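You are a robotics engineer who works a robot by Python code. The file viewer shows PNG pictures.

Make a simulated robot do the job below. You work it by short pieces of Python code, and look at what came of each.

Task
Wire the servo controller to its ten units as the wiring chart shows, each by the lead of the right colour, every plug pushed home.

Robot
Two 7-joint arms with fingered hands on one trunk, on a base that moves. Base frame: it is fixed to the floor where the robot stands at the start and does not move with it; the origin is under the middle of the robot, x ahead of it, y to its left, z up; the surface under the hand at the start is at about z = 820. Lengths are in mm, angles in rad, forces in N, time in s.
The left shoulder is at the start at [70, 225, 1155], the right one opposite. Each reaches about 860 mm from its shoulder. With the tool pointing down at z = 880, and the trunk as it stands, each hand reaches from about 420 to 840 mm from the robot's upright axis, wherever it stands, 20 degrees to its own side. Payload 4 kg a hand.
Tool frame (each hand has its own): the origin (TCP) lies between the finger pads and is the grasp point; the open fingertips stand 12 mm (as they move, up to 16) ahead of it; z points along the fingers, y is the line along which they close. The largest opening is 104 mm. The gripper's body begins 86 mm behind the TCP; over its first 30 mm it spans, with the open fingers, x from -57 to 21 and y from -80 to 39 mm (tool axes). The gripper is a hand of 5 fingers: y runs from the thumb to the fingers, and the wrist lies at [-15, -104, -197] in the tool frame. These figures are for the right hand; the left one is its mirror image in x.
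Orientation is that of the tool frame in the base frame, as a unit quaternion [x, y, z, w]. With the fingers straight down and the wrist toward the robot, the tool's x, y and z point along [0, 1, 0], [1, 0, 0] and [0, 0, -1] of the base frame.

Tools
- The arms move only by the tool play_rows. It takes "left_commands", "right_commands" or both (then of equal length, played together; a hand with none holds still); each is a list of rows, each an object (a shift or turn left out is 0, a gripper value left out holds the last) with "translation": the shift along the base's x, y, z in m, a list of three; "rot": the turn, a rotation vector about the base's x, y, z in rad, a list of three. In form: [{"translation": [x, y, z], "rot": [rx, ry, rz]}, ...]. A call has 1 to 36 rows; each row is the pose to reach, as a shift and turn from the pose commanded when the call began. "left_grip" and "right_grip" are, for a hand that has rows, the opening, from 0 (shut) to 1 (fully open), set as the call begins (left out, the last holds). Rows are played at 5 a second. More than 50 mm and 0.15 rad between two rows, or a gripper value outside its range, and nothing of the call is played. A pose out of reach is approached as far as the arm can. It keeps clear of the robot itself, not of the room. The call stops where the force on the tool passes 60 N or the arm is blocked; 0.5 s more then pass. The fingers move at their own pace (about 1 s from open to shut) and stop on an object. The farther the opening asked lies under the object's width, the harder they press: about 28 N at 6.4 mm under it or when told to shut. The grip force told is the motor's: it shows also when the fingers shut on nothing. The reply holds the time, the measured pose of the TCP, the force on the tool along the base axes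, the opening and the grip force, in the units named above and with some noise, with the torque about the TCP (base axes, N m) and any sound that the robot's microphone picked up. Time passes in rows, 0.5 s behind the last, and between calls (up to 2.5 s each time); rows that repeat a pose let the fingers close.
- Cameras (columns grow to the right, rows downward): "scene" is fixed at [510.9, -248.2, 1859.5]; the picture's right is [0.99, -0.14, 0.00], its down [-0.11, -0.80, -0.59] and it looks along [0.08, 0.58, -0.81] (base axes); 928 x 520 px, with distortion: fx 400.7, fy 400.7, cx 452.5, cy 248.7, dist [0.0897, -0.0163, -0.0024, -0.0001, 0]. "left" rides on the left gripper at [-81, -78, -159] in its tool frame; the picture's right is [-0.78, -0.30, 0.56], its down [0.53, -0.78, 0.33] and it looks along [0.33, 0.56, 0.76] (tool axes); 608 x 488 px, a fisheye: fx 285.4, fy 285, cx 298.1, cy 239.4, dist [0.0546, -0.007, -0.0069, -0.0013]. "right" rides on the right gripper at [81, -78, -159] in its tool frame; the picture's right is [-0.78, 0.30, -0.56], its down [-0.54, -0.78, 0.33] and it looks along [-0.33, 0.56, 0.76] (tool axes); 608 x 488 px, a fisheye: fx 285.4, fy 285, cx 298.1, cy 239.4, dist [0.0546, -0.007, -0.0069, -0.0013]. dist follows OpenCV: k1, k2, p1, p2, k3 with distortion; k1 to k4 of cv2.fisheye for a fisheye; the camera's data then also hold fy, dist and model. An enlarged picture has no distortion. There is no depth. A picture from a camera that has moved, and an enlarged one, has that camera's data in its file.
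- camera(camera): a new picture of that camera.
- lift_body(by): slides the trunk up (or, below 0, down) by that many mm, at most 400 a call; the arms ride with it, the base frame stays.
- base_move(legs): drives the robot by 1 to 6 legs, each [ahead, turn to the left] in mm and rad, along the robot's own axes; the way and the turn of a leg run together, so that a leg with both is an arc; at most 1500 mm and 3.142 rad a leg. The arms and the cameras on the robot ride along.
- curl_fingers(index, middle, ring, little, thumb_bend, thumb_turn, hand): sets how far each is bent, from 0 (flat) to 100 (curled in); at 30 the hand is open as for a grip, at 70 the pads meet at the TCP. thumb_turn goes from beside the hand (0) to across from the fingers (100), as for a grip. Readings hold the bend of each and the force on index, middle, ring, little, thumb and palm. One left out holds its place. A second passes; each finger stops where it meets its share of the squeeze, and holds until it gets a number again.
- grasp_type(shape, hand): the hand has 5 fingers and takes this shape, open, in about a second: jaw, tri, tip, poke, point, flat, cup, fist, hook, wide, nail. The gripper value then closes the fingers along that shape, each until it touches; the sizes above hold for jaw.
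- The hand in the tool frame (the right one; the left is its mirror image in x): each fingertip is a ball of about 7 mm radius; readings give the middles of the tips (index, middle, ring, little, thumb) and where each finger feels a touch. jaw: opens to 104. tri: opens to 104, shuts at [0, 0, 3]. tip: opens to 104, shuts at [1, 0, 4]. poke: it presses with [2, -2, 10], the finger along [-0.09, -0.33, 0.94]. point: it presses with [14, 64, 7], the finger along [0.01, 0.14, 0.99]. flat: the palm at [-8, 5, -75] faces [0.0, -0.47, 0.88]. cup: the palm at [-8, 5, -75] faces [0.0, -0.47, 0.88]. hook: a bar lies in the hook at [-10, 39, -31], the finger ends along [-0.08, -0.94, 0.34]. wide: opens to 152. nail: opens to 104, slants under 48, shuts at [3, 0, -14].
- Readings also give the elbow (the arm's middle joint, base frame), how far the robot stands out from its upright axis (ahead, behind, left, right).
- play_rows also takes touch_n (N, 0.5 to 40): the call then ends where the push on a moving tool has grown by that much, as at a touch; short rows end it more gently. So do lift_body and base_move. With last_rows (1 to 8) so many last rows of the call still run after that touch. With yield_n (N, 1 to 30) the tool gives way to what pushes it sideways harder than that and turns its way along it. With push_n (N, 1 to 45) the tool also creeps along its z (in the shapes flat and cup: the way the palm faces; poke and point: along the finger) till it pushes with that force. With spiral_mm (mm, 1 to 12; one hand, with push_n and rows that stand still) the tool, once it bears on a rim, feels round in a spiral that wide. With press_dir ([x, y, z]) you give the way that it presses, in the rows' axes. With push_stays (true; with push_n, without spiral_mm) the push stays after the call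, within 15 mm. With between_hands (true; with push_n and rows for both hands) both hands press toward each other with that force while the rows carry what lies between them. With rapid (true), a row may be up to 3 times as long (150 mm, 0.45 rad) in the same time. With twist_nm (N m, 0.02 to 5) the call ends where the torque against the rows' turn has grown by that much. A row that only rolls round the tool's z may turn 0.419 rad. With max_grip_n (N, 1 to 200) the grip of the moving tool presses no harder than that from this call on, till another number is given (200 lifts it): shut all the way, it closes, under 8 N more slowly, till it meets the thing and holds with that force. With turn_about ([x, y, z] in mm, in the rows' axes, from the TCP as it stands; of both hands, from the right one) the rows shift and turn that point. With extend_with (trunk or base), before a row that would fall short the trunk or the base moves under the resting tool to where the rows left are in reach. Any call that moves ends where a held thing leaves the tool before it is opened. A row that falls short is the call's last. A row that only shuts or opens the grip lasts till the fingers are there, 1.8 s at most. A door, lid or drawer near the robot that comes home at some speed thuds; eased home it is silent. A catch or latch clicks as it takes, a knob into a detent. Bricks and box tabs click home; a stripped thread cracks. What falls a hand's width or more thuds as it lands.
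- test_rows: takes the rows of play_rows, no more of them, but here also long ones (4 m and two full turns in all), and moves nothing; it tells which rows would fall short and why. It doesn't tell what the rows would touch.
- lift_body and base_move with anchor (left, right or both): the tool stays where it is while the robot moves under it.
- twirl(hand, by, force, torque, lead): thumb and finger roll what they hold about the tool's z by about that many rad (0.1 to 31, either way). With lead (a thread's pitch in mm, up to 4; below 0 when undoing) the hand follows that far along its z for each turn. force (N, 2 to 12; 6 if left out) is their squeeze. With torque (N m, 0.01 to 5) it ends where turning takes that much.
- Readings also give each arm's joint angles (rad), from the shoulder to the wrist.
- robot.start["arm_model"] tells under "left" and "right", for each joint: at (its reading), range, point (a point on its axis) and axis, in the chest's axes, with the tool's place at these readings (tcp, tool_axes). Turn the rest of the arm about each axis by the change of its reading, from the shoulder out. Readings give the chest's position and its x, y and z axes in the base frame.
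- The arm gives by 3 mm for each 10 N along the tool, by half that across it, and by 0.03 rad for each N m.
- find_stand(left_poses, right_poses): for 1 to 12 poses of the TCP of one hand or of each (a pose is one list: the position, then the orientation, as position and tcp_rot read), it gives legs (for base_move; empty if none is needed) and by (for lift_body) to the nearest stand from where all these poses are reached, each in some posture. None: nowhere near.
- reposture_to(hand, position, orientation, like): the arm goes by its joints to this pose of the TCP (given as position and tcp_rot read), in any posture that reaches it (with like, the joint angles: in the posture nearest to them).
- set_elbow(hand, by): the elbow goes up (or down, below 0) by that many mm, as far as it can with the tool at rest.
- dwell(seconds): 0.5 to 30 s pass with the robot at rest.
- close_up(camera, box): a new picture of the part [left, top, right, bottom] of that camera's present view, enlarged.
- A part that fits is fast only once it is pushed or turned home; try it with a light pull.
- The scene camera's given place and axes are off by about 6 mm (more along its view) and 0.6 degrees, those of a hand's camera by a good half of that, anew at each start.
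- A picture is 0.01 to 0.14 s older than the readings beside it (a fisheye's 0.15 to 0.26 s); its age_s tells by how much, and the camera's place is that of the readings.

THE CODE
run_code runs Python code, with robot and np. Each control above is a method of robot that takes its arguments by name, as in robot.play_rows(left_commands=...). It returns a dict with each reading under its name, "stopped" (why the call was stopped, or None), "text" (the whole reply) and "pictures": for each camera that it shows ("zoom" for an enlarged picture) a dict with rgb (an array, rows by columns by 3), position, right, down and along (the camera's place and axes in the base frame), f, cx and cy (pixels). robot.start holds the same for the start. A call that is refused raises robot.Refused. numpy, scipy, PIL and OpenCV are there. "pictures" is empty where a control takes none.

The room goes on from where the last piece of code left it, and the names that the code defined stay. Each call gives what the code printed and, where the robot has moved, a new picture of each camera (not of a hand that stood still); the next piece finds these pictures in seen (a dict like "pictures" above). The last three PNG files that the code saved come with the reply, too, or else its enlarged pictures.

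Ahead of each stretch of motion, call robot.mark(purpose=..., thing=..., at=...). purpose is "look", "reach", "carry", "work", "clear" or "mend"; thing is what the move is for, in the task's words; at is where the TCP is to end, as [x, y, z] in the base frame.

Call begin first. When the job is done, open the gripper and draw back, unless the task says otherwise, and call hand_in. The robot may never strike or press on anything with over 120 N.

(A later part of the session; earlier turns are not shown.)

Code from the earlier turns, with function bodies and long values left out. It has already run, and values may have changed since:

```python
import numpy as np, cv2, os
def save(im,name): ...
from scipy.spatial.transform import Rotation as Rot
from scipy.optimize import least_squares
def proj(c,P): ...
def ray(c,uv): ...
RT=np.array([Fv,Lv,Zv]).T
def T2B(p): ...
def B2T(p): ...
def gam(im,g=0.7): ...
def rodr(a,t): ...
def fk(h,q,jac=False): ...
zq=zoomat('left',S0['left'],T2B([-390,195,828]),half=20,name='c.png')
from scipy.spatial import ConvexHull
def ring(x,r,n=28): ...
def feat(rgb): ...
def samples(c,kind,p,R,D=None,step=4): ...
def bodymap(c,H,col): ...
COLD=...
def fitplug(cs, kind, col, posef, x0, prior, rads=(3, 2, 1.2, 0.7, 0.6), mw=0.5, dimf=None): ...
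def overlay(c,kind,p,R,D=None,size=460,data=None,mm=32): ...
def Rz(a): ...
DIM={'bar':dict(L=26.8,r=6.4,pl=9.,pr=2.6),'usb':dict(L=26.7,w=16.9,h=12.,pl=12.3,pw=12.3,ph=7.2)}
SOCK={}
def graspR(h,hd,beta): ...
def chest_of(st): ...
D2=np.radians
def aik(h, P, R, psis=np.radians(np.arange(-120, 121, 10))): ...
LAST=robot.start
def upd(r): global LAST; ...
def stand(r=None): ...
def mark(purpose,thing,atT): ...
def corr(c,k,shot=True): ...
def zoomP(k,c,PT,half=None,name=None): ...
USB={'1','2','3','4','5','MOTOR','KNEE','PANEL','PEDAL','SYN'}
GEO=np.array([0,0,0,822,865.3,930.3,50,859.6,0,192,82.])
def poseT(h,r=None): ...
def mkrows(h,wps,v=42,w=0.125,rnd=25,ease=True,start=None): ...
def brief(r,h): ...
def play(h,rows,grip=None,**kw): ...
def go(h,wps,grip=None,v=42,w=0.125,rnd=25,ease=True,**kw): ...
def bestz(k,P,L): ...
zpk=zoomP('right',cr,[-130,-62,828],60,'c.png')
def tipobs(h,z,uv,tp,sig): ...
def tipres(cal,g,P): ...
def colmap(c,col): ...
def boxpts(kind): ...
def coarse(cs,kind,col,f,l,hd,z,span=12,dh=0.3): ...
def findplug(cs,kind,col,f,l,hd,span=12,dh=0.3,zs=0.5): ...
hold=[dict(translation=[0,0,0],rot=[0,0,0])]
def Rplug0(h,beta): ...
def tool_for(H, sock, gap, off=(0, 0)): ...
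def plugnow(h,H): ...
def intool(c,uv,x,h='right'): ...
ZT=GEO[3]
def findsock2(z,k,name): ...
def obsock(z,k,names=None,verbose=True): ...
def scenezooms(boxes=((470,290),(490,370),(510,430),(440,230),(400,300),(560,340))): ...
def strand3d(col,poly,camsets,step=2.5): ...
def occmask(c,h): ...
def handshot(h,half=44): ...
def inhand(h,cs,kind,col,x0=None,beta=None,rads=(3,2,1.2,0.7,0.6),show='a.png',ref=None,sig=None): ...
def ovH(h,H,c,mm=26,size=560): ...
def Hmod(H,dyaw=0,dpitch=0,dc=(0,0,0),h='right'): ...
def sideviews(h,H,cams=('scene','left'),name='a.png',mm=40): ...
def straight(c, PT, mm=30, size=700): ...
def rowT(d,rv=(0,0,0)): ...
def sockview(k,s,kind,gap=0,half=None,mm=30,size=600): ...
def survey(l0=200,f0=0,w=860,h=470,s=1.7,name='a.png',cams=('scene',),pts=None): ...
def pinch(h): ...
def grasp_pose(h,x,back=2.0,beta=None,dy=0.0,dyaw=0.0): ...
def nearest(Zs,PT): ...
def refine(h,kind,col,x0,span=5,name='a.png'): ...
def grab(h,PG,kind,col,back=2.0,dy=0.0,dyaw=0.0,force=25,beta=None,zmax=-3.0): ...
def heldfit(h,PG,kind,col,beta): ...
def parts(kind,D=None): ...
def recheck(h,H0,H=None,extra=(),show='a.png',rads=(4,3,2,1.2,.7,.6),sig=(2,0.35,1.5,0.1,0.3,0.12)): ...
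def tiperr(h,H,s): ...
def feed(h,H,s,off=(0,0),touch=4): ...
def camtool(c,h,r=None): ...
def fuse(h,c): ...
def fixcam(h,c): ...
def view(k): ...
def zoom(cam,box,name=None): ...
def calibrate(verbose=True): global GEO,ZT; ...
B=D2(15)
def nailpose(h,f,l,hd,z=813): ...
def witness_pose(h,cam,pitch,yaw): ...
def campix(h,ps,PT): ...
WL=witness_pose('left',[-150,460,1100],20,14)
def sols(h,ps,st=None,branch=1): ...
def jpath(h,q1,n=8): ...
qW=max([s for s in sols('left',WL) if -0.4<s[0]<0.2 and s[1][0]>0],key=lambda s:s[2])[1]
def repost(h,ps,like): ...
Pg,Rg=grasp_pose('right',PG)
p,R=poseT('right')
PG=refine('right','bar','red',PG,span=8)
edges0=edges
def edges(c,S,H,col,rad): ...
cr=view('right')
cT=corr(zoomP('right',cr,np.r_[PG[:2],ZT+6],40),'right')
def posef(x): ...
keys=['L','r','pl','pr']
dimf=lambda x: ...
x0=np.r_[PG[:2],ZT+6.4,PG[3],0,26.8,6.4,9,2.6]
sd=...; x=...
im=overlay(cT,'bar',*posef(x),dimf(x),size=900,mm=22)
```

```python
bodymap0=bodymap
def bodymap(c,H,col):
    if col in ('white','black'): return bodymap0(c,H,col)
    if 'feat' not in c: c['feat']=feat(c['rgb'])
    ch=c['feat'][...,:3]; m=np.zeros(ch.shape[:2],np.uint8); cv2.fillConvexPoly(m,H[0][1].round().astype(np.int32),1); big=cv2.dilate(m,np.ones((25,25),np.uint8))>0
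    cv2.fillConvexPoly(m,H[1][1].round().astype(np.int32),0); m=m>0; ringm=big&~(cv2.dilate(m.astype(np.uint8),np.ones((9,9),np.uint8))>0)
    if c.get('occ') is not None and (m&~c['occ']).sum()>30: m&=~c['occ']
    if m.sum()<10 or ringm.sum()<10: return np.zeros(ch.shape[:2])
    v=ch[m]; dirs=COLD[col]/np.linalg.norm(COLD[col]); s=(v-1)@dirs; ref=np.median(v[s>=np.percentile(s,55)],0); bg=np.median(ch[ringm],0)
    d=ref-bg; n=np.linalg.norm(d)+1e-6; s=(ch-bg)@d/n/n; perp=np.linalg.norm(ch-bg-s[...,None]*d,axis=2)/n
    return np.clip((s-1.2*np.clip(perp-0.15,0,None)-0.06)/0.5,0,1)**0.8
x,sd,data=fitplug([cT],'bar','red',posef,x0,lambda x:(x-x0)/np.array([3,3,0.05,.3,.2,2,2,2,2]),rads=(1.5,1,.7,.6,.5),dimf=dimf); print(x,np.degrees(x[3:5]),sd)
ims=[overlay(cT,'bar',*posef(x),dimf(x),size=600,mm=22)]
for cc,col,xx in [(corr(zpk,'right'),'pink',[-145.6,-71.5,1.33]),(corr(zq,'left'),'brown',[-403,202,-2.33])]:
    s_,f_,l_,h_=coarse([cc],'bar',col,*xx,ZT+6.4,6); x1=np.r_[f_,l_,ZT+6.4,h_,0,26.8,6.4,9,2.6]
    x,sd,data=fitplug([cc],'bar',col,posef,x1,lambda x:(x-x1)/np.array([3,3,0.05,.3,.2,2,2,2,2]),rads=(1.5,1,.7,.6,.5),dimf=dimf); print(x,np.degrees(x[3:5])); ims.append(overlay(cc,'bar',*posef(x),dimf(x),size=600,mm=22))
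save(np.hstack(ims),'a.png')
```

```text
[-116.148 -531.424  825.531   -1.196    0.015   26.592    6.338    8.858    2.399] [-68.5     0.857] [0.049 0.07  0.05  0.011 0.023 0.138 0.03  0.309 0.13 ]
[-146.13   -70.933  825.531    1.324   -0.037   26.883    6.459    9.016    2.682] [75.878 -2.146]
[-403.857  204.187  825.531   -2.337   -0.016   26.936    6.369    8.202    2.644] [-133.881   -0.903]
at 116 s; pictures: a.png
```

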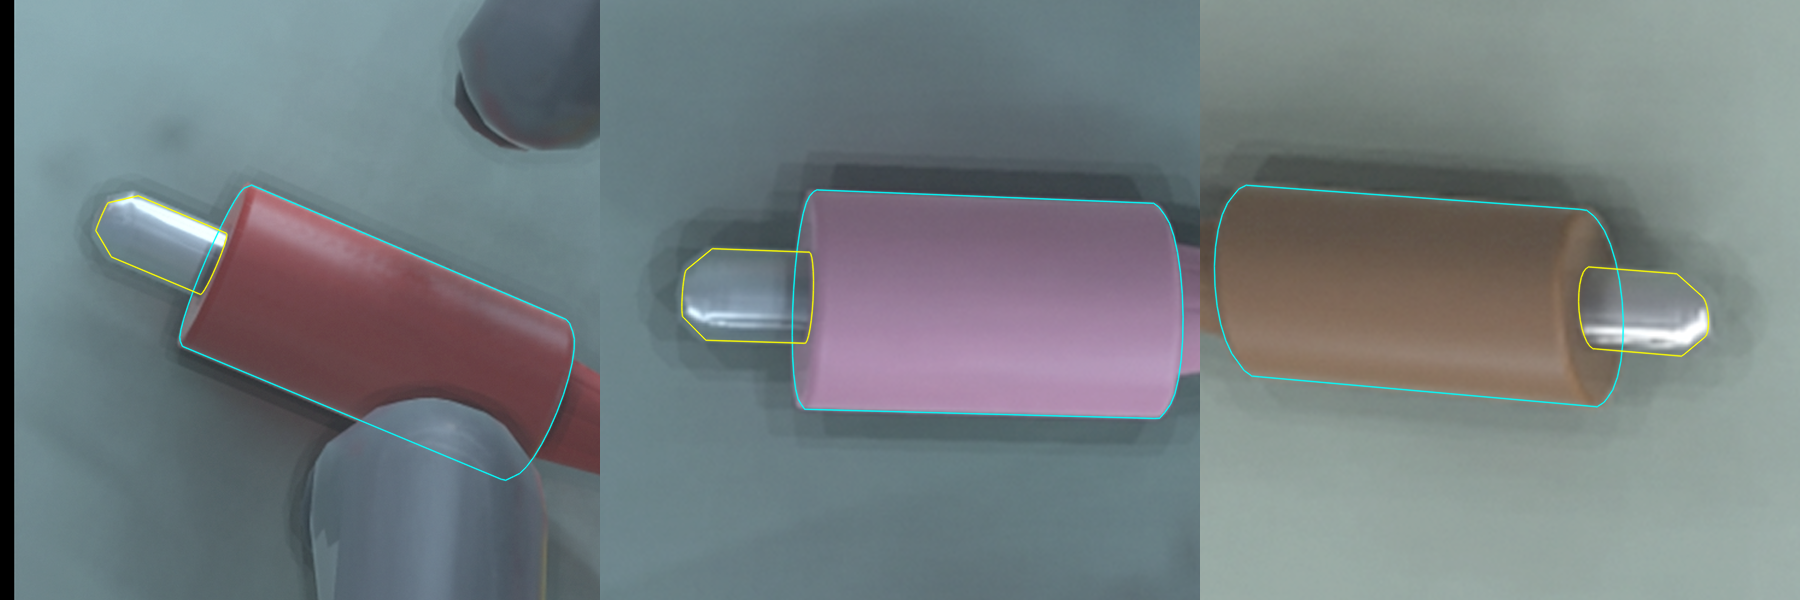

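```python
PG=np.array([-116.15,-531.4,ZT+6.4,-1.2,0,0])
H0=grab('right',PG,'bar','red',back=0.5)
if H0:
    p,R=poseT('right'); Pt,Rt=tool_for(H0,'FOOT',12)
    mark('carry',"red lead's plug to FOOT LIFTER",Pt)
    r=go('right',[(p+[0,0,25],R),(Pt+[-25,0,0],Rt),(Pt,Rt)],v=16,w=0.11,rnd=15); print(r['right_finger forces'])
    H=recheck('right',H0); e=tiperr('right',H,'FOOT')
    zw=zoomP('left',view('left'),SOCK['FOOT']+[-15,0,0],20); obsock(zw,'left')
    cW=straight(corr(zw,'left'),SOCK['FOOT']+[-15,0,0],40,700); save(ovH('right',H,cW,36,700),'b.png')
```

```text
t118.0 right at [-115.7 -529.6  812.5] F(tab) [ 0.1 -0.8  0.7] open 21.2 grip 0.0 q [ 1.24  0.89 -1.53  0.4  -1.98  1.74 -0.45] | stopped: stopped in row 8 (right hand): the force on the tool changed by as much as was asked; the commanded pose now lies on the row's line, as far along as the tool got | right_touch: [-, -, -, -, [-2.5, -20.9, -7.0]] ; right joints allow a turn about the tool's z of: [0.0, -2.618] ; stopped in row 8 (right hand): the force on the tool changed by as much as was asked; the commanded pose now lies on the row's line, as far along as the tool got
t119.9 right at [-117.  -530.5  813.5] F(tab) [-0.  -0.5  2.5] open 7.1 grip 24.3 q [ 1.23  0.88 -1.53  0.4  -1.98  1.73 -0.46] | stopped: None | left_mean force: [0.05, -0.14, -0.09] ; right_mean force: [0.14, 0.26, 1.67] ; right_touch: [[3.7, 5.7, -13.0], -, -, -, [3.3, -7.5, -14.8]] ; right joints allow a turn about the tool's z of: [0.0, -2.618]
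[2.4, 9.0, -13.8] [2.6, -12.3, -16.2] [16.7, 0.0, 0.1, 0.0, 14.8, 0.0]
fuse: readings differ [ 3.103 -2.579 -0.231]
fuse: readings differ [ 3.103 -2.579 -0.231]
red score 0.89 [-116.6 -530.3  825.8] hd -66.3 pitch 0.4 roll -0.0
in hand: centre [  3.3   -0.64 -12.16] pinch in plug [-1.5  1.1  2.5] yaw pitch roll [ 2.7  0.4 -0.1] sd [0.2  0.22 0.43] [0.5 0.9 0.1]
t123.3 right at [ -35.7 -524.6  842.1] F(tab) [0.8 0.7 0.1] open 6.7 grip 11.3 q [ 1.29  1.22 -1.6   1.05 -2.24  1.24 -1.08] | stopped: None | right_touch: [[3.2, 5.6, -13.1], -, -, -, [2.7, -8.0, -14.0]] ; right joints allow a turn about the tool's z of: [0.698, -1.222]
[9.7, 0.1, 0.0, 0.0, 10.0, 0.0]
in hand: centre [  3.26  -1.13 -11.03] pinch in plug [-1.2  0.7  3.3] yaw pitch roll [ 0.6 -1.6 -0.1] sd [0.22 0.24 0.46] [0.6 1.3 0.1]
tip depth -10.4 left -1.2 up -3.7 | yaw -1.6 pitch 1.8 roll -0.2
left AIR(1.5,-2.0) SYN(2.2,-2.0)
at 126 s; pictures: scene, right, a.png, b.png
```

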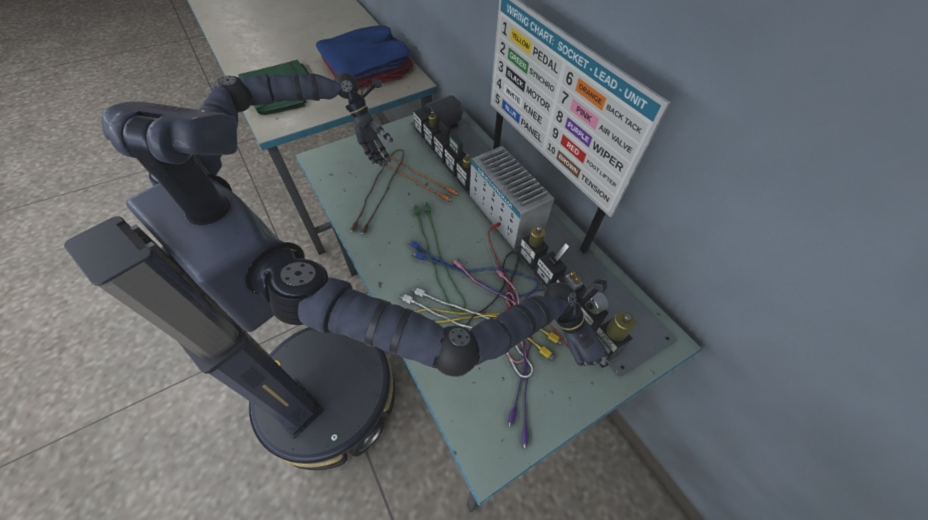

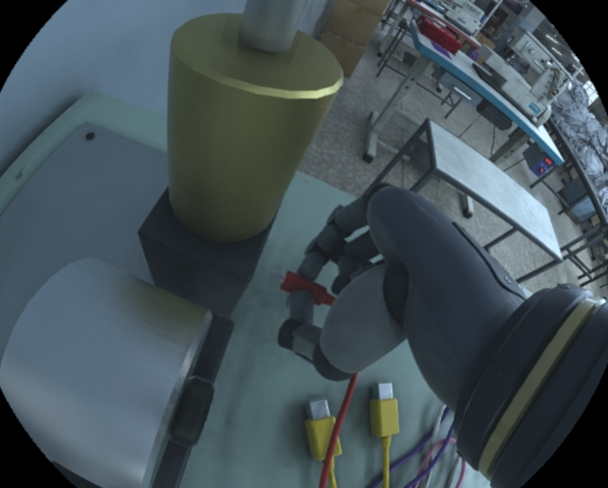

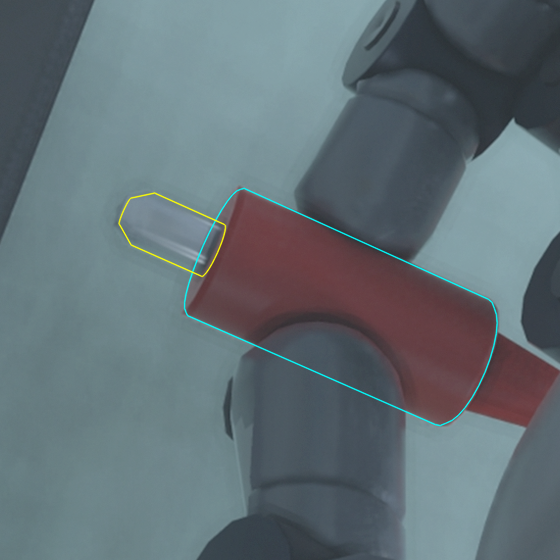

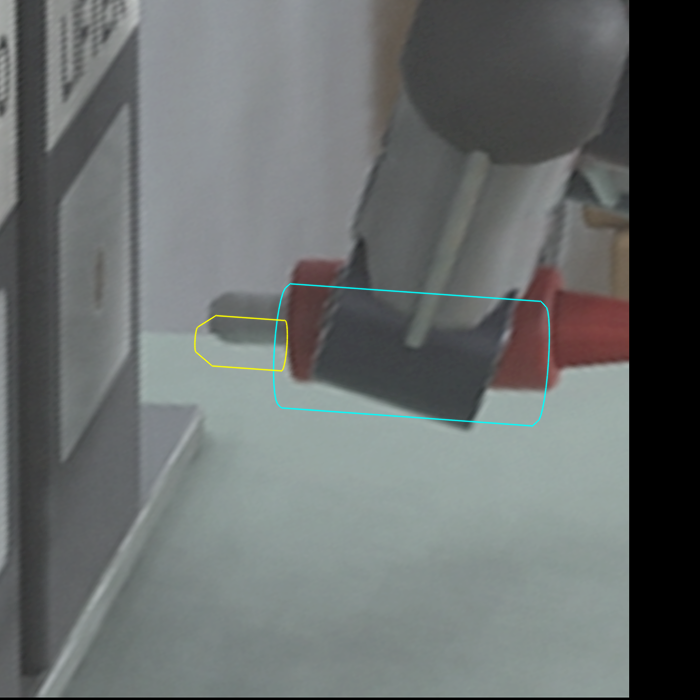

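```python
def fitplug2(cs,kind,col,posef,x0,prior,rads,mw=0.5):
    x=np.array(x0,float); V=parts(kind); n0=len(V[0]); A=np.vstack(V[:2])
    for rad in rads:
        data=[]
        for i,c in enumerate(cs):
            p,R=posef(x,i); pm=c['f']/max(np.dot(p-c['position'],c['along']),50)
            S,Hh=samples(c,kind,p,R,None,step=max(2,0.6*pm))
            if len(S)<4: continue
            off,w=edges(c,S,Hh,col,max(2.5,rad*pm)); w=w*np.where(S[:,0]==1,mw,1)
            k=S[:,0].astype(int); Q=A[S[:,1].astype(int)+k*n0]*(1-S[:,3:4])+A[S[:,2].astype(int)+k*n0]*S[:,3:4]
            data.append((i,c,S,Q,S[:,4:6]+S[:,6:8]*off[:,None],w,max(0.7,c.get('sig',0.12)*pm)*max(1,rad)))
        def rs(x):
            out=[]
            for i,c,S,Q,tg,w,sg in data:
                p,R=posef(x,i); e=((proj(c,p+Q@R.T)-tg)*S[:,6:8]).sum(1)/sg; out.append(np.sign(e)*np.sqrt(np.log1p(e*e))*w*0.6)
            return np.concatenate(out+[prior(x)])
        s=least_squares(rs,x,x_scale='jac',max_nfev=25); x=s.x
    return x,np.sqrt(np.diag(np.linalg.inv(s.jac.T@s.jac)))
def sockimg(c,name,maxoff=6):
    # socket centre in a picture c, by matching its dark shape; returns pixel or None
    P=T2B(SOCK[name]); uv=proj(c,P); h,w=c['rgb'].shape[:2]
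    if np.dot(P-c['position'],c['along'])<30 or min(uv[0],uv[1],w-uv[0],h-uv[1])<22: return None
    pm=c['f']/np.dot(P-c['position'],c['along']); Rs=Rz(GEO[2])
    shp=(lambda g:np.array([[0,a*(6.6+g),b*(4.6+g)] for a,b in((1,1),(1,-1),(-1,-1),(-1,1))])) if name in USB else (lambda g:ring(0,3.35+g,20))
    r=int(maxoff*pm+14*pm); x0,y0=int(uv[0])-r,int(uv[1])-r; K=int(13*pm); g=cv2.warpAffine(c['rgb'].astype(np.float32).mean(2),np.array([[1,0,-x0],[0,1,-y0.real]],float),(2*r+1,2*r+1),borderMode=cv2.BORDER_REPLICATE)
    def msk(gr):
        m=np.zeros((4*(2*K+1),4*(2*K+1)),np.uint8); q=(proj(c,T2B(SOCK[name]+shp(gr)@Rs.T))-uv+K+0.375)*4; cv2.fillConvexPoly(m,(q*16).round().astype(np.int32),255,cv2.LINE_8,4); return cv2.resize(m,(2*K+1,2*K+1),interpolation=cv2.INTER_AREA).astype(np.float32)/255
    a=msk(0); b=np.clip(msk(3.5)-a,0,1); lg=np.log(g+5); T=b/b.sum()-a/a.sum()
    sc=cv2.matchTemplate(lg,T,cv2.TM_CCORR); m1=cv2.matchTemplate(lg,b/b.sum(),cv2.TM_CCORR); m2=cv2.matchTemplate(lg*lg,b/b.sum(),cv2.TM_CCORR); sc=sc-0.8*np.sqrt(np.clip(m2-m1*m1,0,None))
    j,i=np.unravel_index(sc.argmax(),sc.shape)
    if sc[j,i]<0.04 or min(i,j)==0 or i==sc.shape[1]-1 or j==sc.shape[0]-1: return None
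    dx=(sc[j,i-1]-sc[j,i+1])/(2*(sc[j,i-1]-2*sc[j,i]+sc[j,i+1])); dy=(sc[j-1,i]-sc[j+1,i])/(2*(sc[j-1,i]-2*sc[j,i]+sc[j+1,i]))
    return np.array([x0+i+dx+K,y0+j+dy+K]),float(sc[j,i])
def tie(c,s,skip=(),verbose=True):
    # turn the camera so that the sockets near s fall where they are seen
    E=[];W=[];txt=[]
    for n in SOCK:
        dd=np.linalg.norm(SOCK[n]-SOCK[s])
        if dd>175 or n in skip or n in DONE: continue
        f=sockimg(c,n)
        if f is None: continue
        d0=T2B(SOCK[n])-c['position']; L=np.linalg.norm(d0); E.append(np.cross(ray(c,f[0]),d0/L)); W.append(1/(40+dd)**1.5); txt.append('%s %.1f'%(n,np.linalg.norm(E[-1])*L))
    if not E: print('tie: no socket seen'); return c,False
    E=np.array(E); W=np.array(W); med=np.median(E,0); ok=np.linalg.norm(E-med,axis=1)*L<(0.9 if len(E)>2 else 9)
    if not ok.any(): ok[:]=True
    e=(E[ok]*W[ok,None]).sum(0)/W[ok].sum()
    if verbose: print('tie',c['cam'],txt,'spread',(np.linalg.norm(E-e,axis=1)*L).round(1))
    c=dict(c); Q=Rot.from_rotvec(e)
    for a in ('right','down','along'): c[a]=Q.apply(c[a])
    return c,True
DONE={'9'}
def thumbocc(c,h,grow=1.5):
    p,R=poseT(h); tp=np.array(LAST[h+'_fingertips']); m=np.zeros(c['rgb'].shape[:2],np.uint8); sx=1 if h=='right' else -1
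    side=(R.T@(B2T(c['position'])-p))[1]
    th=np.array([3*sx,tp[4][1],-14.5]); ix=np.array([3.5*sx,tp[0][1],-14])
    ch=[(th,7.5,th+[0,-23,-9],9.5),(th+[0,-23,-9],9.5,np.array([0,-45,-55.]),11)] if side<0 else [(ix,7.5,ix+[1*sx,18,-6],9.5),(ix+[1*sx,18,-6],9.5,np.array([6*sx,42,-38.]),10),(np.array([6*sx,42,-38.]),10,np.array([10*sx,30,-75.]),11)]
    for a,ra,b_,rb in ch:
        for t in np.linspace(0,1,10):
            P=T2B(p+R@(a*(1-t)+b_*t)); uv=proj(c,P); rr=(grow+ra*(1-t)+rb*t)*c['f']/np.dot(P-c['position'],c['along']); cv2.circle(m,tuple(int(v) for v in uv.round()),int(rr),1,-1)
    return m>0
def witness(k,s,h,gap=12):
    z=zoomP(k,view(k),SOCK[s]+[-15,0,0],20 if k!='scene' else 45); c,ok=tie(corr(z,k,False),s)
    PT=SOCK[s]+[-10-gap,0,0]; dist=np.linalg.norm(T2B(PT)-c['position']); sc=min(8,max(4,2400/dist)); cW=straight(c,PT,50,int(100*sc)); cW['occ']=thumbocc(cW,h); cW['sig']=0.25; cW['tied']=ok
    return cW
def align(h,H0,s,H=None,wit=None,gap=12,usehand=True,rads=(4,3,2,1.2,.7,.6),show='a.png'):
    H=H or H0; kind,col,beta=H0['kind'],H0['col'],H0['beta']; wit=wit or ['left' if h=='right' else 'right']; cs=[]
    if usehand: c=handshot(h); c['occ']=occmask(c,h); cs.append(c)
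    else: view(h)
    cs+=[witness(k,s,h,gap) for k in wit]; p,R=poseT(h); R0=Rplug0(h,beta)
    loc=lambda x:(x[:3],R0@Rz(x[3])@rodr([0,1,0],x[4])@rodr([1,0,0],x[5]))
    def posef(x,i):
        c_,Rl=loc(x); Rw=RT@R@Rl; return T2B(p+R@c_+(x[6:9] if cs[i]['cam']!=h else 0))+Rw[:,0]*DIM[kind]['L']/2,Rw
    ref=np.r_[(H0 if usehand else H)['x'][:6],0,0,0]; sg=np.array([2,0.5,1.5,0.1,0.3,0.12,1,1,1] if usehand else [.7,0.3,.7,0.02,0.06,0.02,1,1,1])
    if kind=='bar': sg[5]=1e-3
    x,sd=fitplug2(cs,kind,col,posef,np.r_[H['x'][:6],0,0,0],lambda x:(x-ref)/sg,rads)
    c_,Rl=loc(x); H2=dict(x=x[:6],c=c_+R.T@x[6:9],R=Rl,kind=kind,col=col,beta=beta,delta=x[6:9])
    print('in hand',c_.round(1),'ypr',np.degrees(x[3:6]).round(1),'delta',x[6:9].round(1),'sd',np.degrees(sd[3:6]).round(1),sd[6:].round(1)); tiperr(h,H2,s)
    ims=[]
    for i,c in enumerate(cs):
        if c['cam']!=h:
            c=dict(c); c['rgb']=c['rgb'].copy(); q=proj(c,T2B(SOCK[s]+(ring(0,3.35) if kind=='bar' else np.array([[0,a*6.6,b*4.6] for a,b in((1,1),(1,-1),(-1,-1),(-1,1))])))); cv2.polylines(c['rgb'],[(q*16).round().astype(np.int32)],True,(255,0,255),1,cv2.LINE_AA,4)
        ims.append(overlay(c,kind,*posef(x,i),size=560,mm=26 if c['cam']==h else 34))
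    if show: save(np.hstack(ims),show)
    return H2
H=align('right',H0,'FOOT',H)
```

```text
tie left ['AIR 2.2', 'SYN 2.6', 'FOOT 2.9'] spread [0.3 0.  0. ]
in hand [ 3.4 -1.6 -9.9] ypr [-1.5 -0.6 -0.1] delta [-1.4 -0.1 -0.1] sd [0.3 0.4 0.1] [0.2 1.  0.5]
tip depth -11.3 left -1.7 up -5.2 | yaw -3.7 pitch 0.8 roll -0.2
at 131 s; pictures: a.png
```

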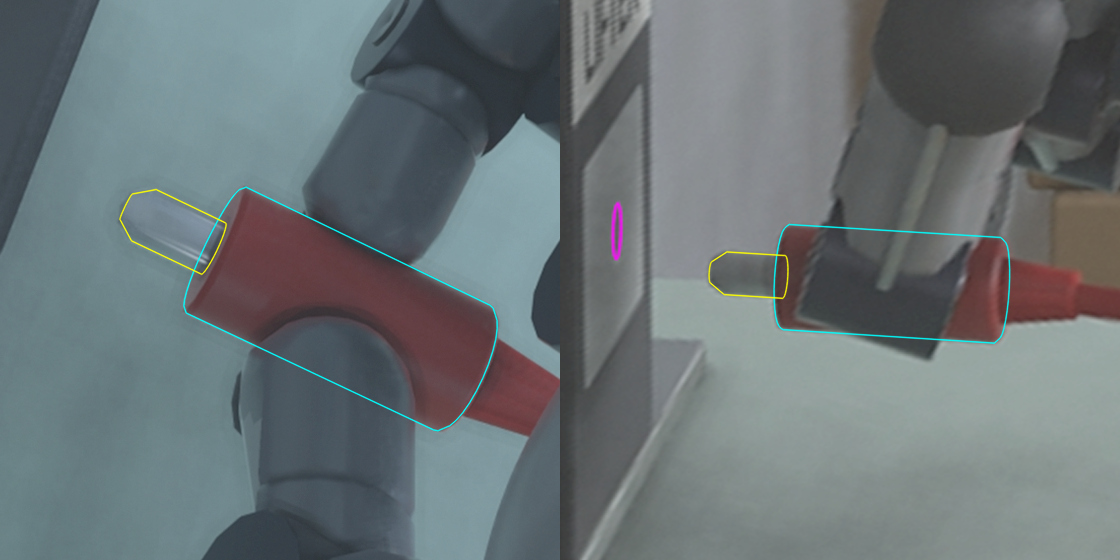

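```python
Pt,Rt=tool_for(H,'FOOT',4)
mark('work',"red lead's plug into FOOT LIFTER",Pt+[13,0,0])
r=go('right',[(Pt,Rt)],v=3,w=0.03)
H=align('right',H0,'FOOT',H,gap=4,rads=(2,1.2,.7,.6))
e=feed('right',H,'FOOT',touch=3)
cW=witness('left','FOOT','right',0); save(ovH('right',H,cW,34),'b.png')
```

```text
t132.5 right at [ -28.1 -523.6  847.1] F(tab) [ 0.2  0.7 -0.2] open 6.2 grip 11.1 q [ 1.3   1.22 -1.59  1.03 -2.23  1.21 -1.16] | stopped: None | right_touch: [[2.8, 3.1, -10.1], -, -, -, [2.7, -7.8, -12.9]] ; right joints allow a turn about the tool's z of: [0.698, -1.222]
tie left ['AIR 2.6', 'SYN 2.6', 'FOOT 7.3'] spread [0.2 0.1 5.9]
in hand [ 3.6 -1.8 -9.4] ypr [-3.4 -1.3 -0.1] delta [-2.3 -0.2 -0.1] sd [0.3 0.4 0.1] [0.2 1.  0.4]
tip depth -4.3 left 0.1 up -0.2 | yaw -2.2 pitch 0.8 roll -0.3
t137.0 right at [ -19.9 -524.2  848.2] F(tab) [-0.3 -1.7 -0.3] open 5.7 grip 18.6 q [ 1.31  1.2  -1.59  0.98 -2.22  1.18 -1.23] | stopped: stopped in row 8 (right hand): the force on the tool changed by as much as was asked; the commanded pose now lies on the row's line, as far along as the tool got | right_touch: [[4.4, 5.0, -7.9], -, -, -, [0.0, -7.8, -10.7]] ; right joints allow a turn about the tool's z of: [0.524, -1.047] ; stopped in row 8 (right hand): the force on the tool changed by as much as was asked; the commanded pose now lies on the row's line, as far along as the tool got
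tip depth 3.2 left 0.4 up 0.9 | yaw 0.1 pitch 0.1 roll -0.1
tie left ['AIR 2.5', 'SYN 2.9', 'FOOT 4.0'] spread [0.1 0.1 2.3]
at 137 s; pictures: scene, right, a.png, b.png
```

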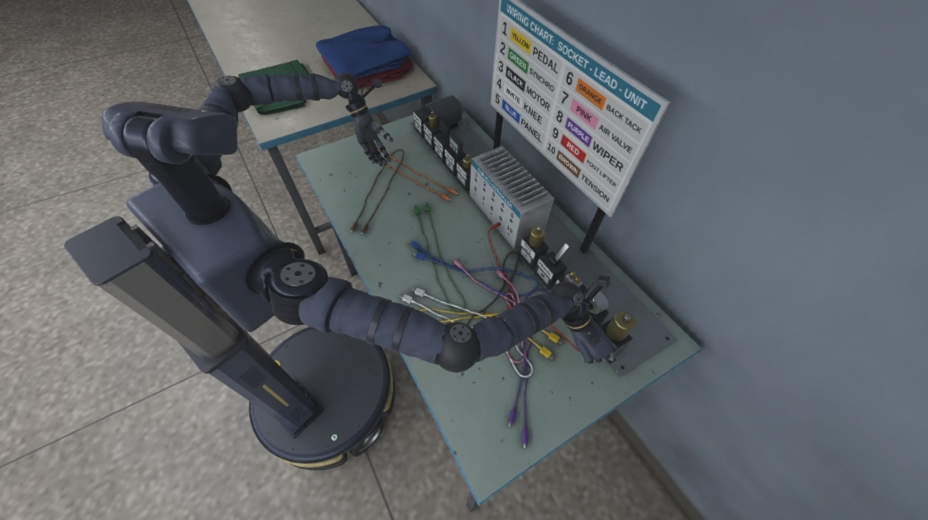

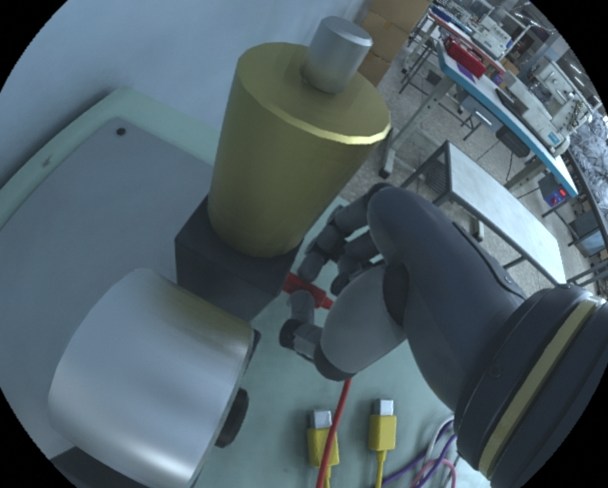

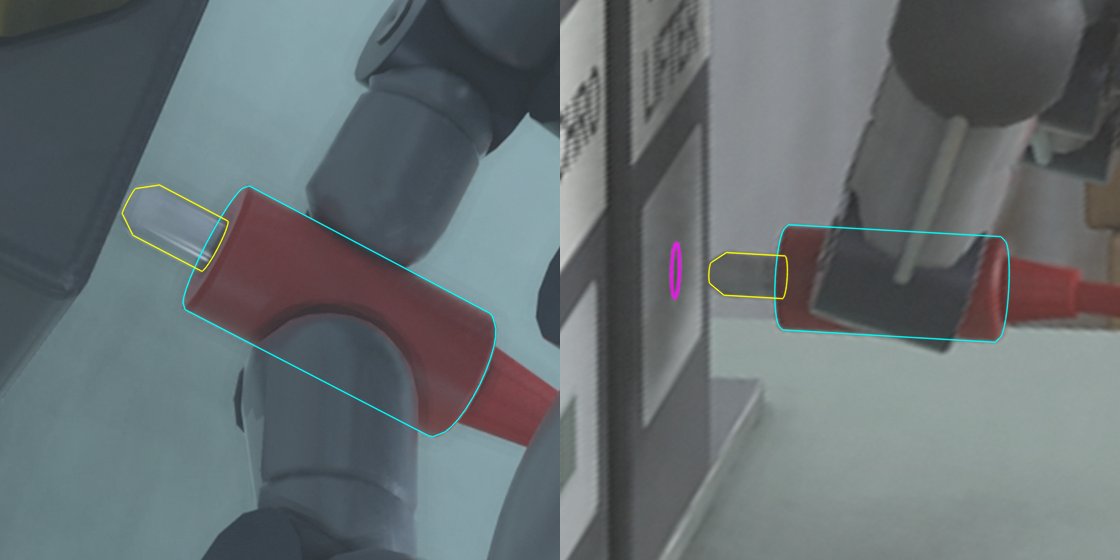

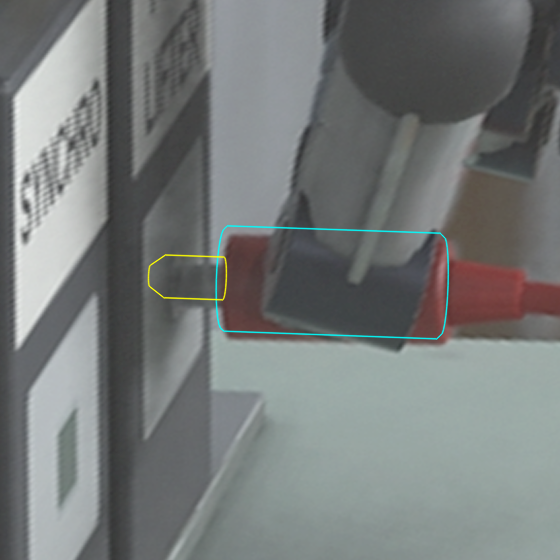

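```python
FD=(RT@Rz(GEO[2])[:,0]).tolist(); BD=(-np.array(FD)).tolist()
r=play('right',[rowT([1,-0.2,-0.3]),rowT([2,-0.3,-0.5])]+[rowT([3,-0.3,-0.5])]*8,push_n=19,press_dir=FD); print(r['right_fingertips'][0],r['right_fingertips'][4],r['right_finger forces'])
def seatview(k,s,kind,size=600):
    z=zoomP(k,view(k),SOCK[s]+[-15,0,0],20 if k!='scene' else 45); c,ok=tie(corr(z,k,False),s,skip=(s,),verbose=False)
    cS=straight(c,SOCK[s]+[-14,0,0],32,size); im=gam(cS['rgb'],0.65).copy()
    uv=proj(cS,T2B(SOCK[s]+parts(kind)[0])); cv2.polylines(im,[(uv[ConvexHull(uv).vertices]*16).round().astype(np.int32)],True,(0,255,255),1,cv2.LINE_AA,4)
    return im
save(seatview('left','FOOT','bar'),'a.png')
```

```text
t139.3 right at [ -10.1 -526.4  846.7] F(tab) [-18.7   1.8  -1.8] open 5.6 grip 25.2 q [ 1.3   1.13 -1.58  0.87 -2.2   1.16 -1.27] | stopped: None | left_mean force: [-0.34, -0.16, 0.19] ; right_mean force: [-14.17, -4.04, -0.87] ; right_touch: [[0.7, 3.3, -8.9], -, -, -, [-2.1, -7.5, -10.8]] ; right joints allow a turn about the tool's z of: [0.349, -1.047] ; heard: snap
[2.6, 8.8, -12.7] [0.0, -12.3, -16.2] [21.1, 0.0, 0.0, 0.0, 25.0, 0.0]
at 139 s; pictures: scene, right, a.png
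```

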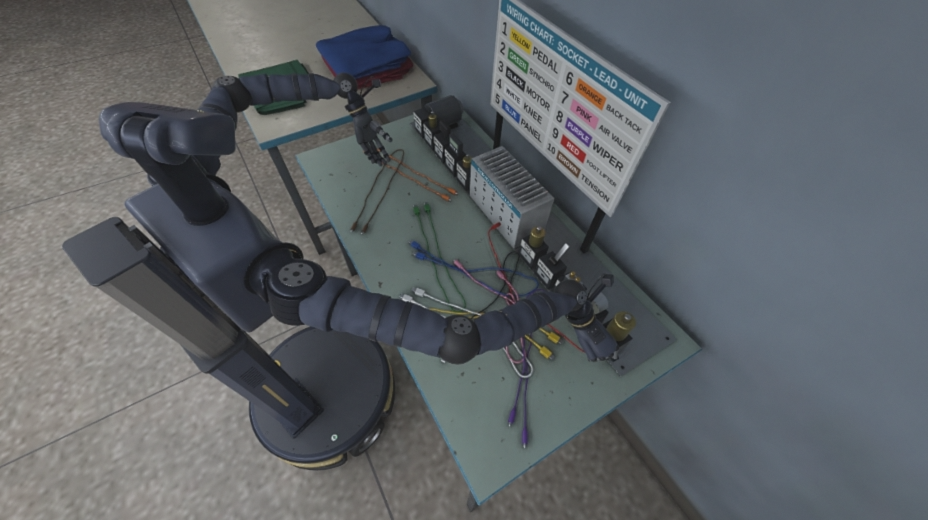

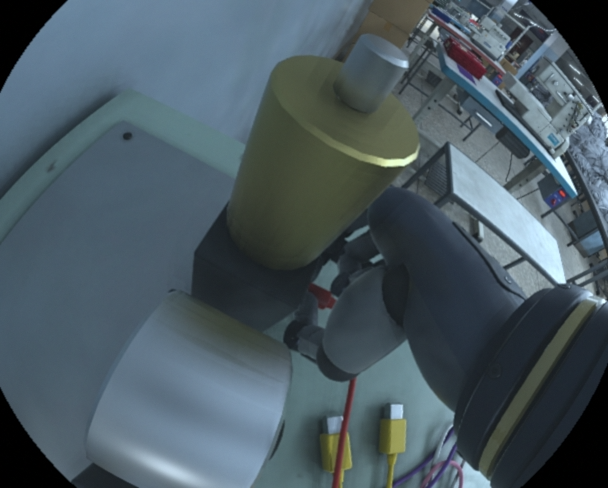

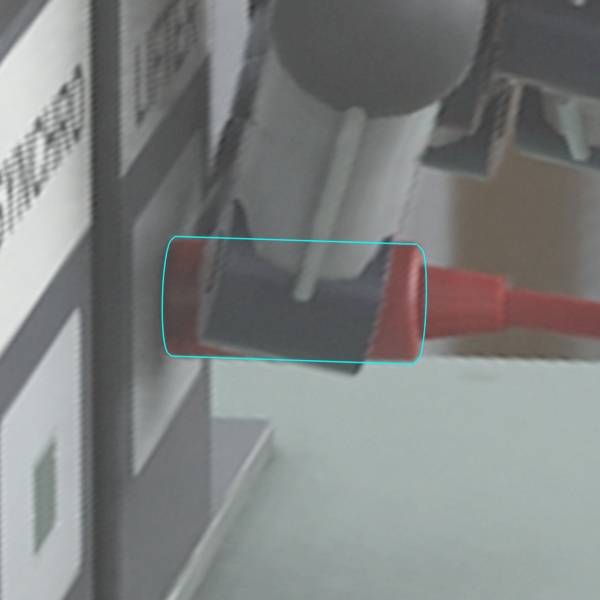

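```python
def pulltest(h):
    p0=poseT(h)[0]; r=play(h,hold*6,push_n=3.5,press_dir=BD); d=poseT(h)[0]-p0; print('pull: went',d.round(1)); return d
def letgo(h,s,kind,wps=None,open_=None,**kw):
    p,R=poseT(h); wps=wps or []
    mark('clear',"plug in socket "+s,(wps[-1][0] if wps else p+[-25,0,40]))
    rows=[rowT([0.5,0,0])]*2+mkrows(h,[(p+[-3,0,24],R)]+(wps or [(p+[-25,0,40],R)]),**kw)
    r=play(h,rows,grip=(open_ or (21 if kind=='bar' else 24))/104); DONE.add(s); return r
d=pulltest('right')
if d[0]>-9: r=letgo('right','FOOT','bar',[(np.array([-110,-480,935]),graspR('right',D2(40),B))],v=25)
save(seatview('left','FOOT','bar'),'c.png')
SV=survey(200,0,860,470)
```

```text
t140.6 right at [ -14.  -525.   847.7] F(tab) [ 4.6 -1.7 -0.7] open 5.2 grip 24.9 q [ 1.3   1.17 -1.58  0.94 -2.21  1.17 -1.25] | stopped: None | left_mean force: [0.05, -0.28, -0.11] ; right_mean force: [1.46, -1.91, -0.62] ; right_touch: [[4.7, 4.6, -10.1], -, -, -, [0.0, -7.3, -11.4]] ; right joints allow a turn about the tool's z of: [0.524, -1.047]
pull: went [-3.9  1.4  1. ]
t144.7 right at [-112.5 -479.9  935.3] F(tab) [-0.3 -0.3  0.2] open 20.9 grip 0.0 q [ 1.37  1.7  -1.5   1.68 -2.15  1.01 -1.7 ] | stopped: None | right joints allow a turn about the tool's z of: [2.269, -0.698]
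at 145 s; pictures: scene, right, c.png, a.png
```

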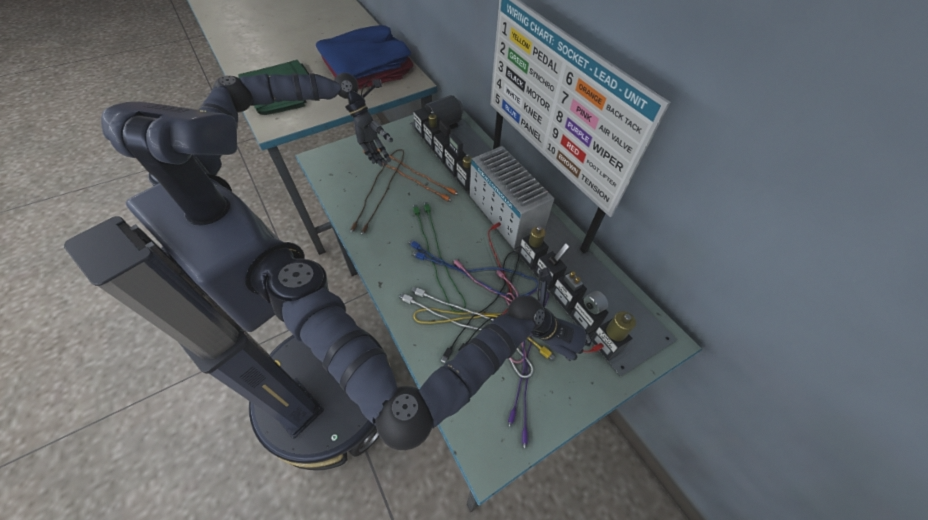

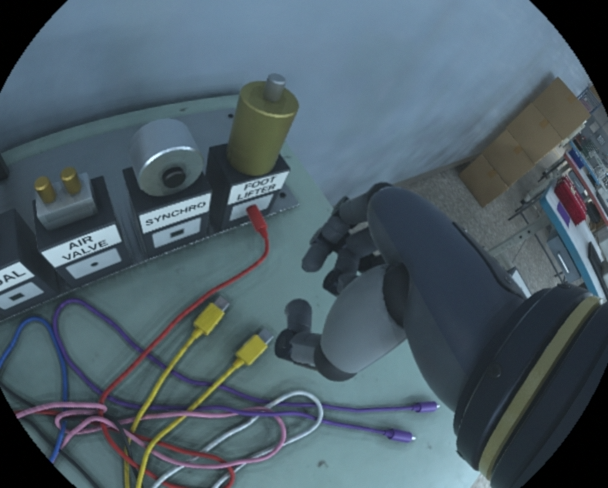

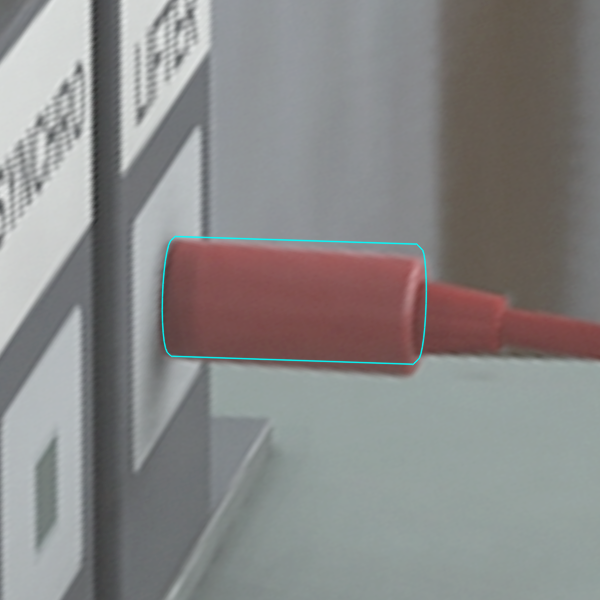

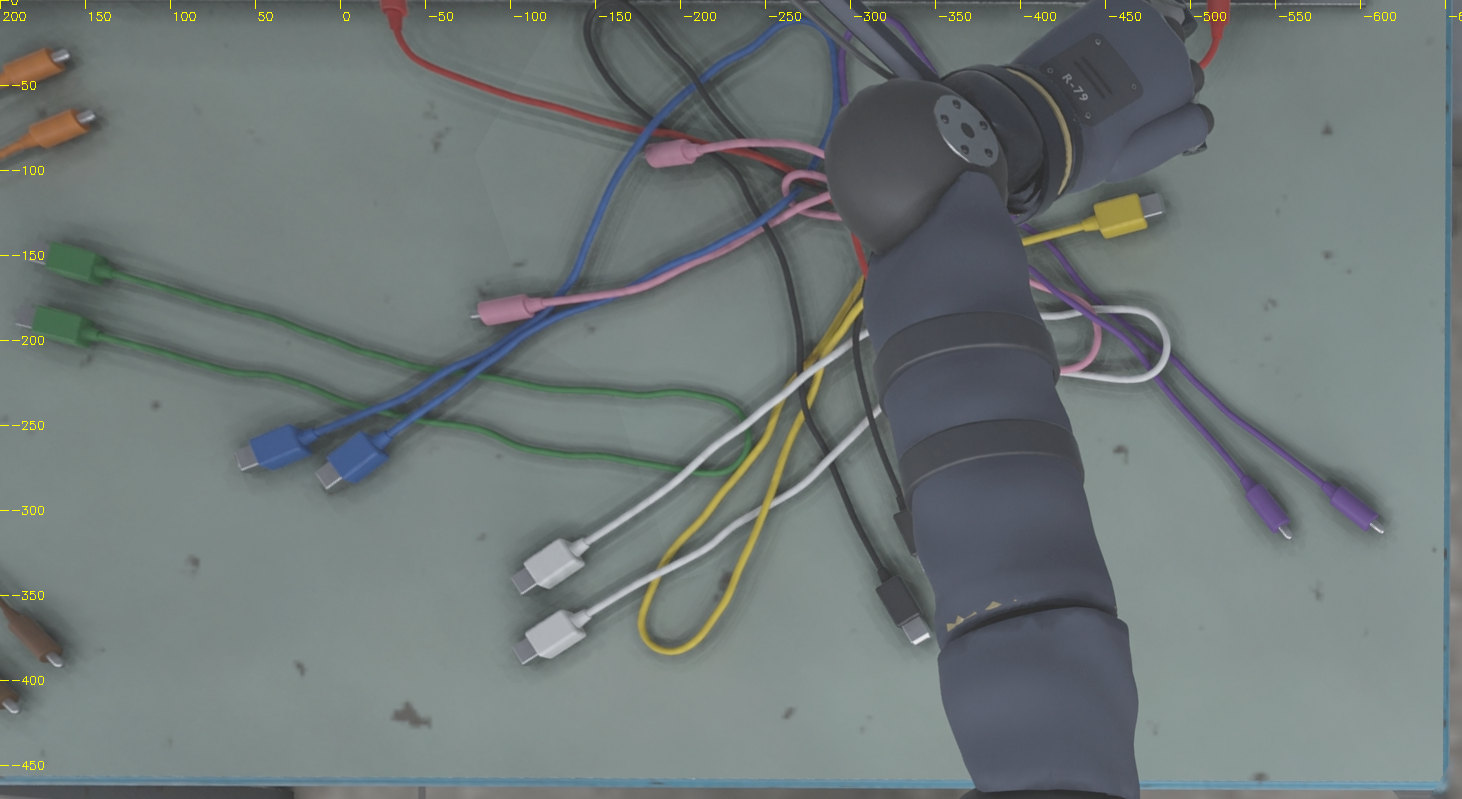

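```python
import inspect, types
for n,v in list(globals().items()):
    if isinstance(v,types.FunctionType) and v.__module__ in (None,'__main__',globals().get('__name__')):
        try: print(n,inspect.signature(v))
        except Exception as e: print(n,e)
print(stand(),DONE)
```

```text
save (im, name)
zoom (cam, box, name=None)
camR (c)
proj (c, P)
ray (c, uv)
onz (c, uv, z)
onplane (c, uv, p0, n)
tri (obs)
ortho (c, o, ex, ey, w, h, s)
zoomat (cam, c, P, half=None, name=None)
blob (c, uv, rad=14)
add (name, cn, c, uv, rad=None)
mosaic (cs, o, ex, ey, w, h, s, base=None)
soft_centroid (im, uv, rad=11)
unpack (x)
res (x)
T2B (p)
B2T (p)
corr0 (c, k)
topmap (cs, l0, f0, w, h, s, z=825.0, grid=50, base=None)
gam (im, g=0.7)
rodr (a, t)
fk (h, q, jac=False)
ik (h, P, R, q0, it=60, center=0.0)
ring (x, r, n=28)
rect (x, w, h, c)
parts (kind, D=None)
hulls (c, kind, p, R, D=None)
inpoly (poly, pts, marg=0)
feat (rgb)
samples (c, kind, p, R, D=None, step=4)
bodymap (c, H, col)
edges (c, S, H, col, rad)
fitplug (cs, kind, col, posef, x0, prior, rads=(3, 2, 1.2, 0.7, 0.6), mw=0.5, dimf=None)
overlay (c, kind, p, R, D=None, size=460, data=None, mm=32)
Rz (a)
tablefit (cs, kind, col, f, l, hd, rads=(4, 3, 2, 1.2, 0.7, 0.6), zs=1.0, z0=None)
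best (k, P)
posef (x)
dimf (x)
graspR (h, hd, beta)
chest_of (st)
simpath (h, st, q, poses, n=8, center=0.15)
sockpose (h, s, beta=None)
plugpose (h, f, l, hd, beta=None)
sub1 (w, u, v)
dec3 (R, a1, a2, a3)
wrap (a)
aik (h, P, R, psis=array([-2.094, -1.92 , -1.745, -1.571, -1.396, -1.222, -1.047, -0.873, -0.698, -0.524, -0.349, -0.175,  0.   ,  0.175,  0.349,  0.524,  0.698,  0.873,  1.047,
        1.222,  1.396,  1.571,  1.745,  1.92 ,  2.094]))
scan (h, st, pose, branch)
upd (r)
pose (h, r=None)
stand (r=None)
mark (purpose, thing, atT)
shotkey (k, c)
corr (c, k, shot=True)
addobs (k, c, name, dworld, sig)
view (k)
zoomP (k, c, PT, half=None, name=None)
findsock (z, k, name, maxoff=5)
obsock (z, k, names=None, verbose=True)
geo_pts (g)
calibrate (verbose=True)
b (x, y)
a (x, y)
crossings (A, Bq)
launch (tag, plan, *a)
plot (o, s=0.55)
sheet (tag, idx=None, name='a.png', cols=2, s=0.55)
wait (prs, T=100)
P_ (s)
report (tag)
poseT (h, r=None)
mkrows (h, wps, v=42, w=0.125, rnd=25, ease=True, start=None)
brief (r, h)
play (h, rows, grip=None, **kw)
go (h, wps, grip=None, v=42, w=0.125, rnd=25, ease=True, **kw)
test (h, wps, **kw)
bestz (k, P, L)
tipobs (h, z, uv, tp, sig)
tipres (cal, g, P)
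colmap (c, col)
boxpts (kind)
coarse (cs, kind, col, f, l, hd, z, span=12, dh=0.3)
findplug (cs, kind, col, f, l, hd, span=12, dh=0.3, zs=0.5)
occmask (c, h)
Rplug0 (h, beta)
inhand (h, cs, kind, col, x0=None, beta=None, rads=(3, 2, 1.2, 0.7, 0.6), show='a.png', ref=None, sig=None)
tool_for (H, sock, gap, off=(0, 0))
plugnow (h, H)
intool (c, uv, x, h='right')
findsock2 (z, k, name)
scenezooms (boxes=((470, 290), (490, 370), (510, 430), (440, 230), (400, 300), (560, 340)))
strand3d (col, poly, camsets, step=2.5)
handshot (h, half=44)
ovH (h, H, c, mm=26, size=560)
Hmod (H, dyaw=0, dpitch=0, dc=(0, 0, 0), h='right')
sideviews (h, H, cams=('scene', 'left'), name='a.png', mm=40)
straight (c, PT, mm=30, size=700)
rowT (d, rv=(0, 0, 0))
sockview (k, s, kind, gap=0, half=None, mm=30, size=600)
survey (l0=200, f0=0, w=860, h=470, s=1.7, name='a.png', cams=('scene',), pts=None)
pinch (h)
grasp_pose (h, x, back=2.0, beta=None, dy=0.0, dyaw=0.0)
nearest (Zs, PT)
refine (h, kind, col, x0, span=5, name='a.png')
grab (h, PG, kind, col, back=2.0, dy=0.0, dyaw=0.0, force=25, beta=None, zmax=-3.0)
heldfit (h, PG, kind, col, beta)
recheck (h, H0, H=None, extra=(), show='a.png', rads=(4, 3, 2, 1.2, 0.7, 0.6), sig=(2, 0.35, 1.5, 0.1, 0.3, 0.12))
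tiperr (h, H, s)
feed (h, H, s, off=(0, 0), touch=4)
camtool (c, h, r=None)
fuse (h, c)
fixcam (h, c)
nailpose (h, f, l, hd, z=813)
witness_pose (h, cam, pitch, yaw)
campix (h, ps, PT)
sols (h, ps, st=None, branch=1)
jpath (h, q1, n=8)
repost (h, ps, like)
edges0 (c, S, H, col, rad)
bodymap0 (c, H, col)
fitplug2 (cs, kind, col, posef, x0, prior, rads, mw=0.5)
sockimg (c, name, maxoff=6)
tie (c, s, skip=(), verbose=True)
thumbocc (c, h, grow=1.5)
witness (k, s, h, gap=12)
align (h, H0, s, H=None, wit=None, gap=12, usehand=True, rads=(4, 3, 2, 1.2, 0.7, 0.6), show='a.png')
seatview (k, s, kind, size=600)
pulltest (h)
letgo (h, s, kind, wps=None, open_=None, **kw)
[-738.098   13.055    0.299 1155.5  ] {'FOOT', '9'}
at 145 s; pictures: none, as the robot has not moved
```

```python
SV=survey(l0=300,f0=20,w=960,h=500,s=1.6)
```

```text
at 145 s; pictures: a.png
```

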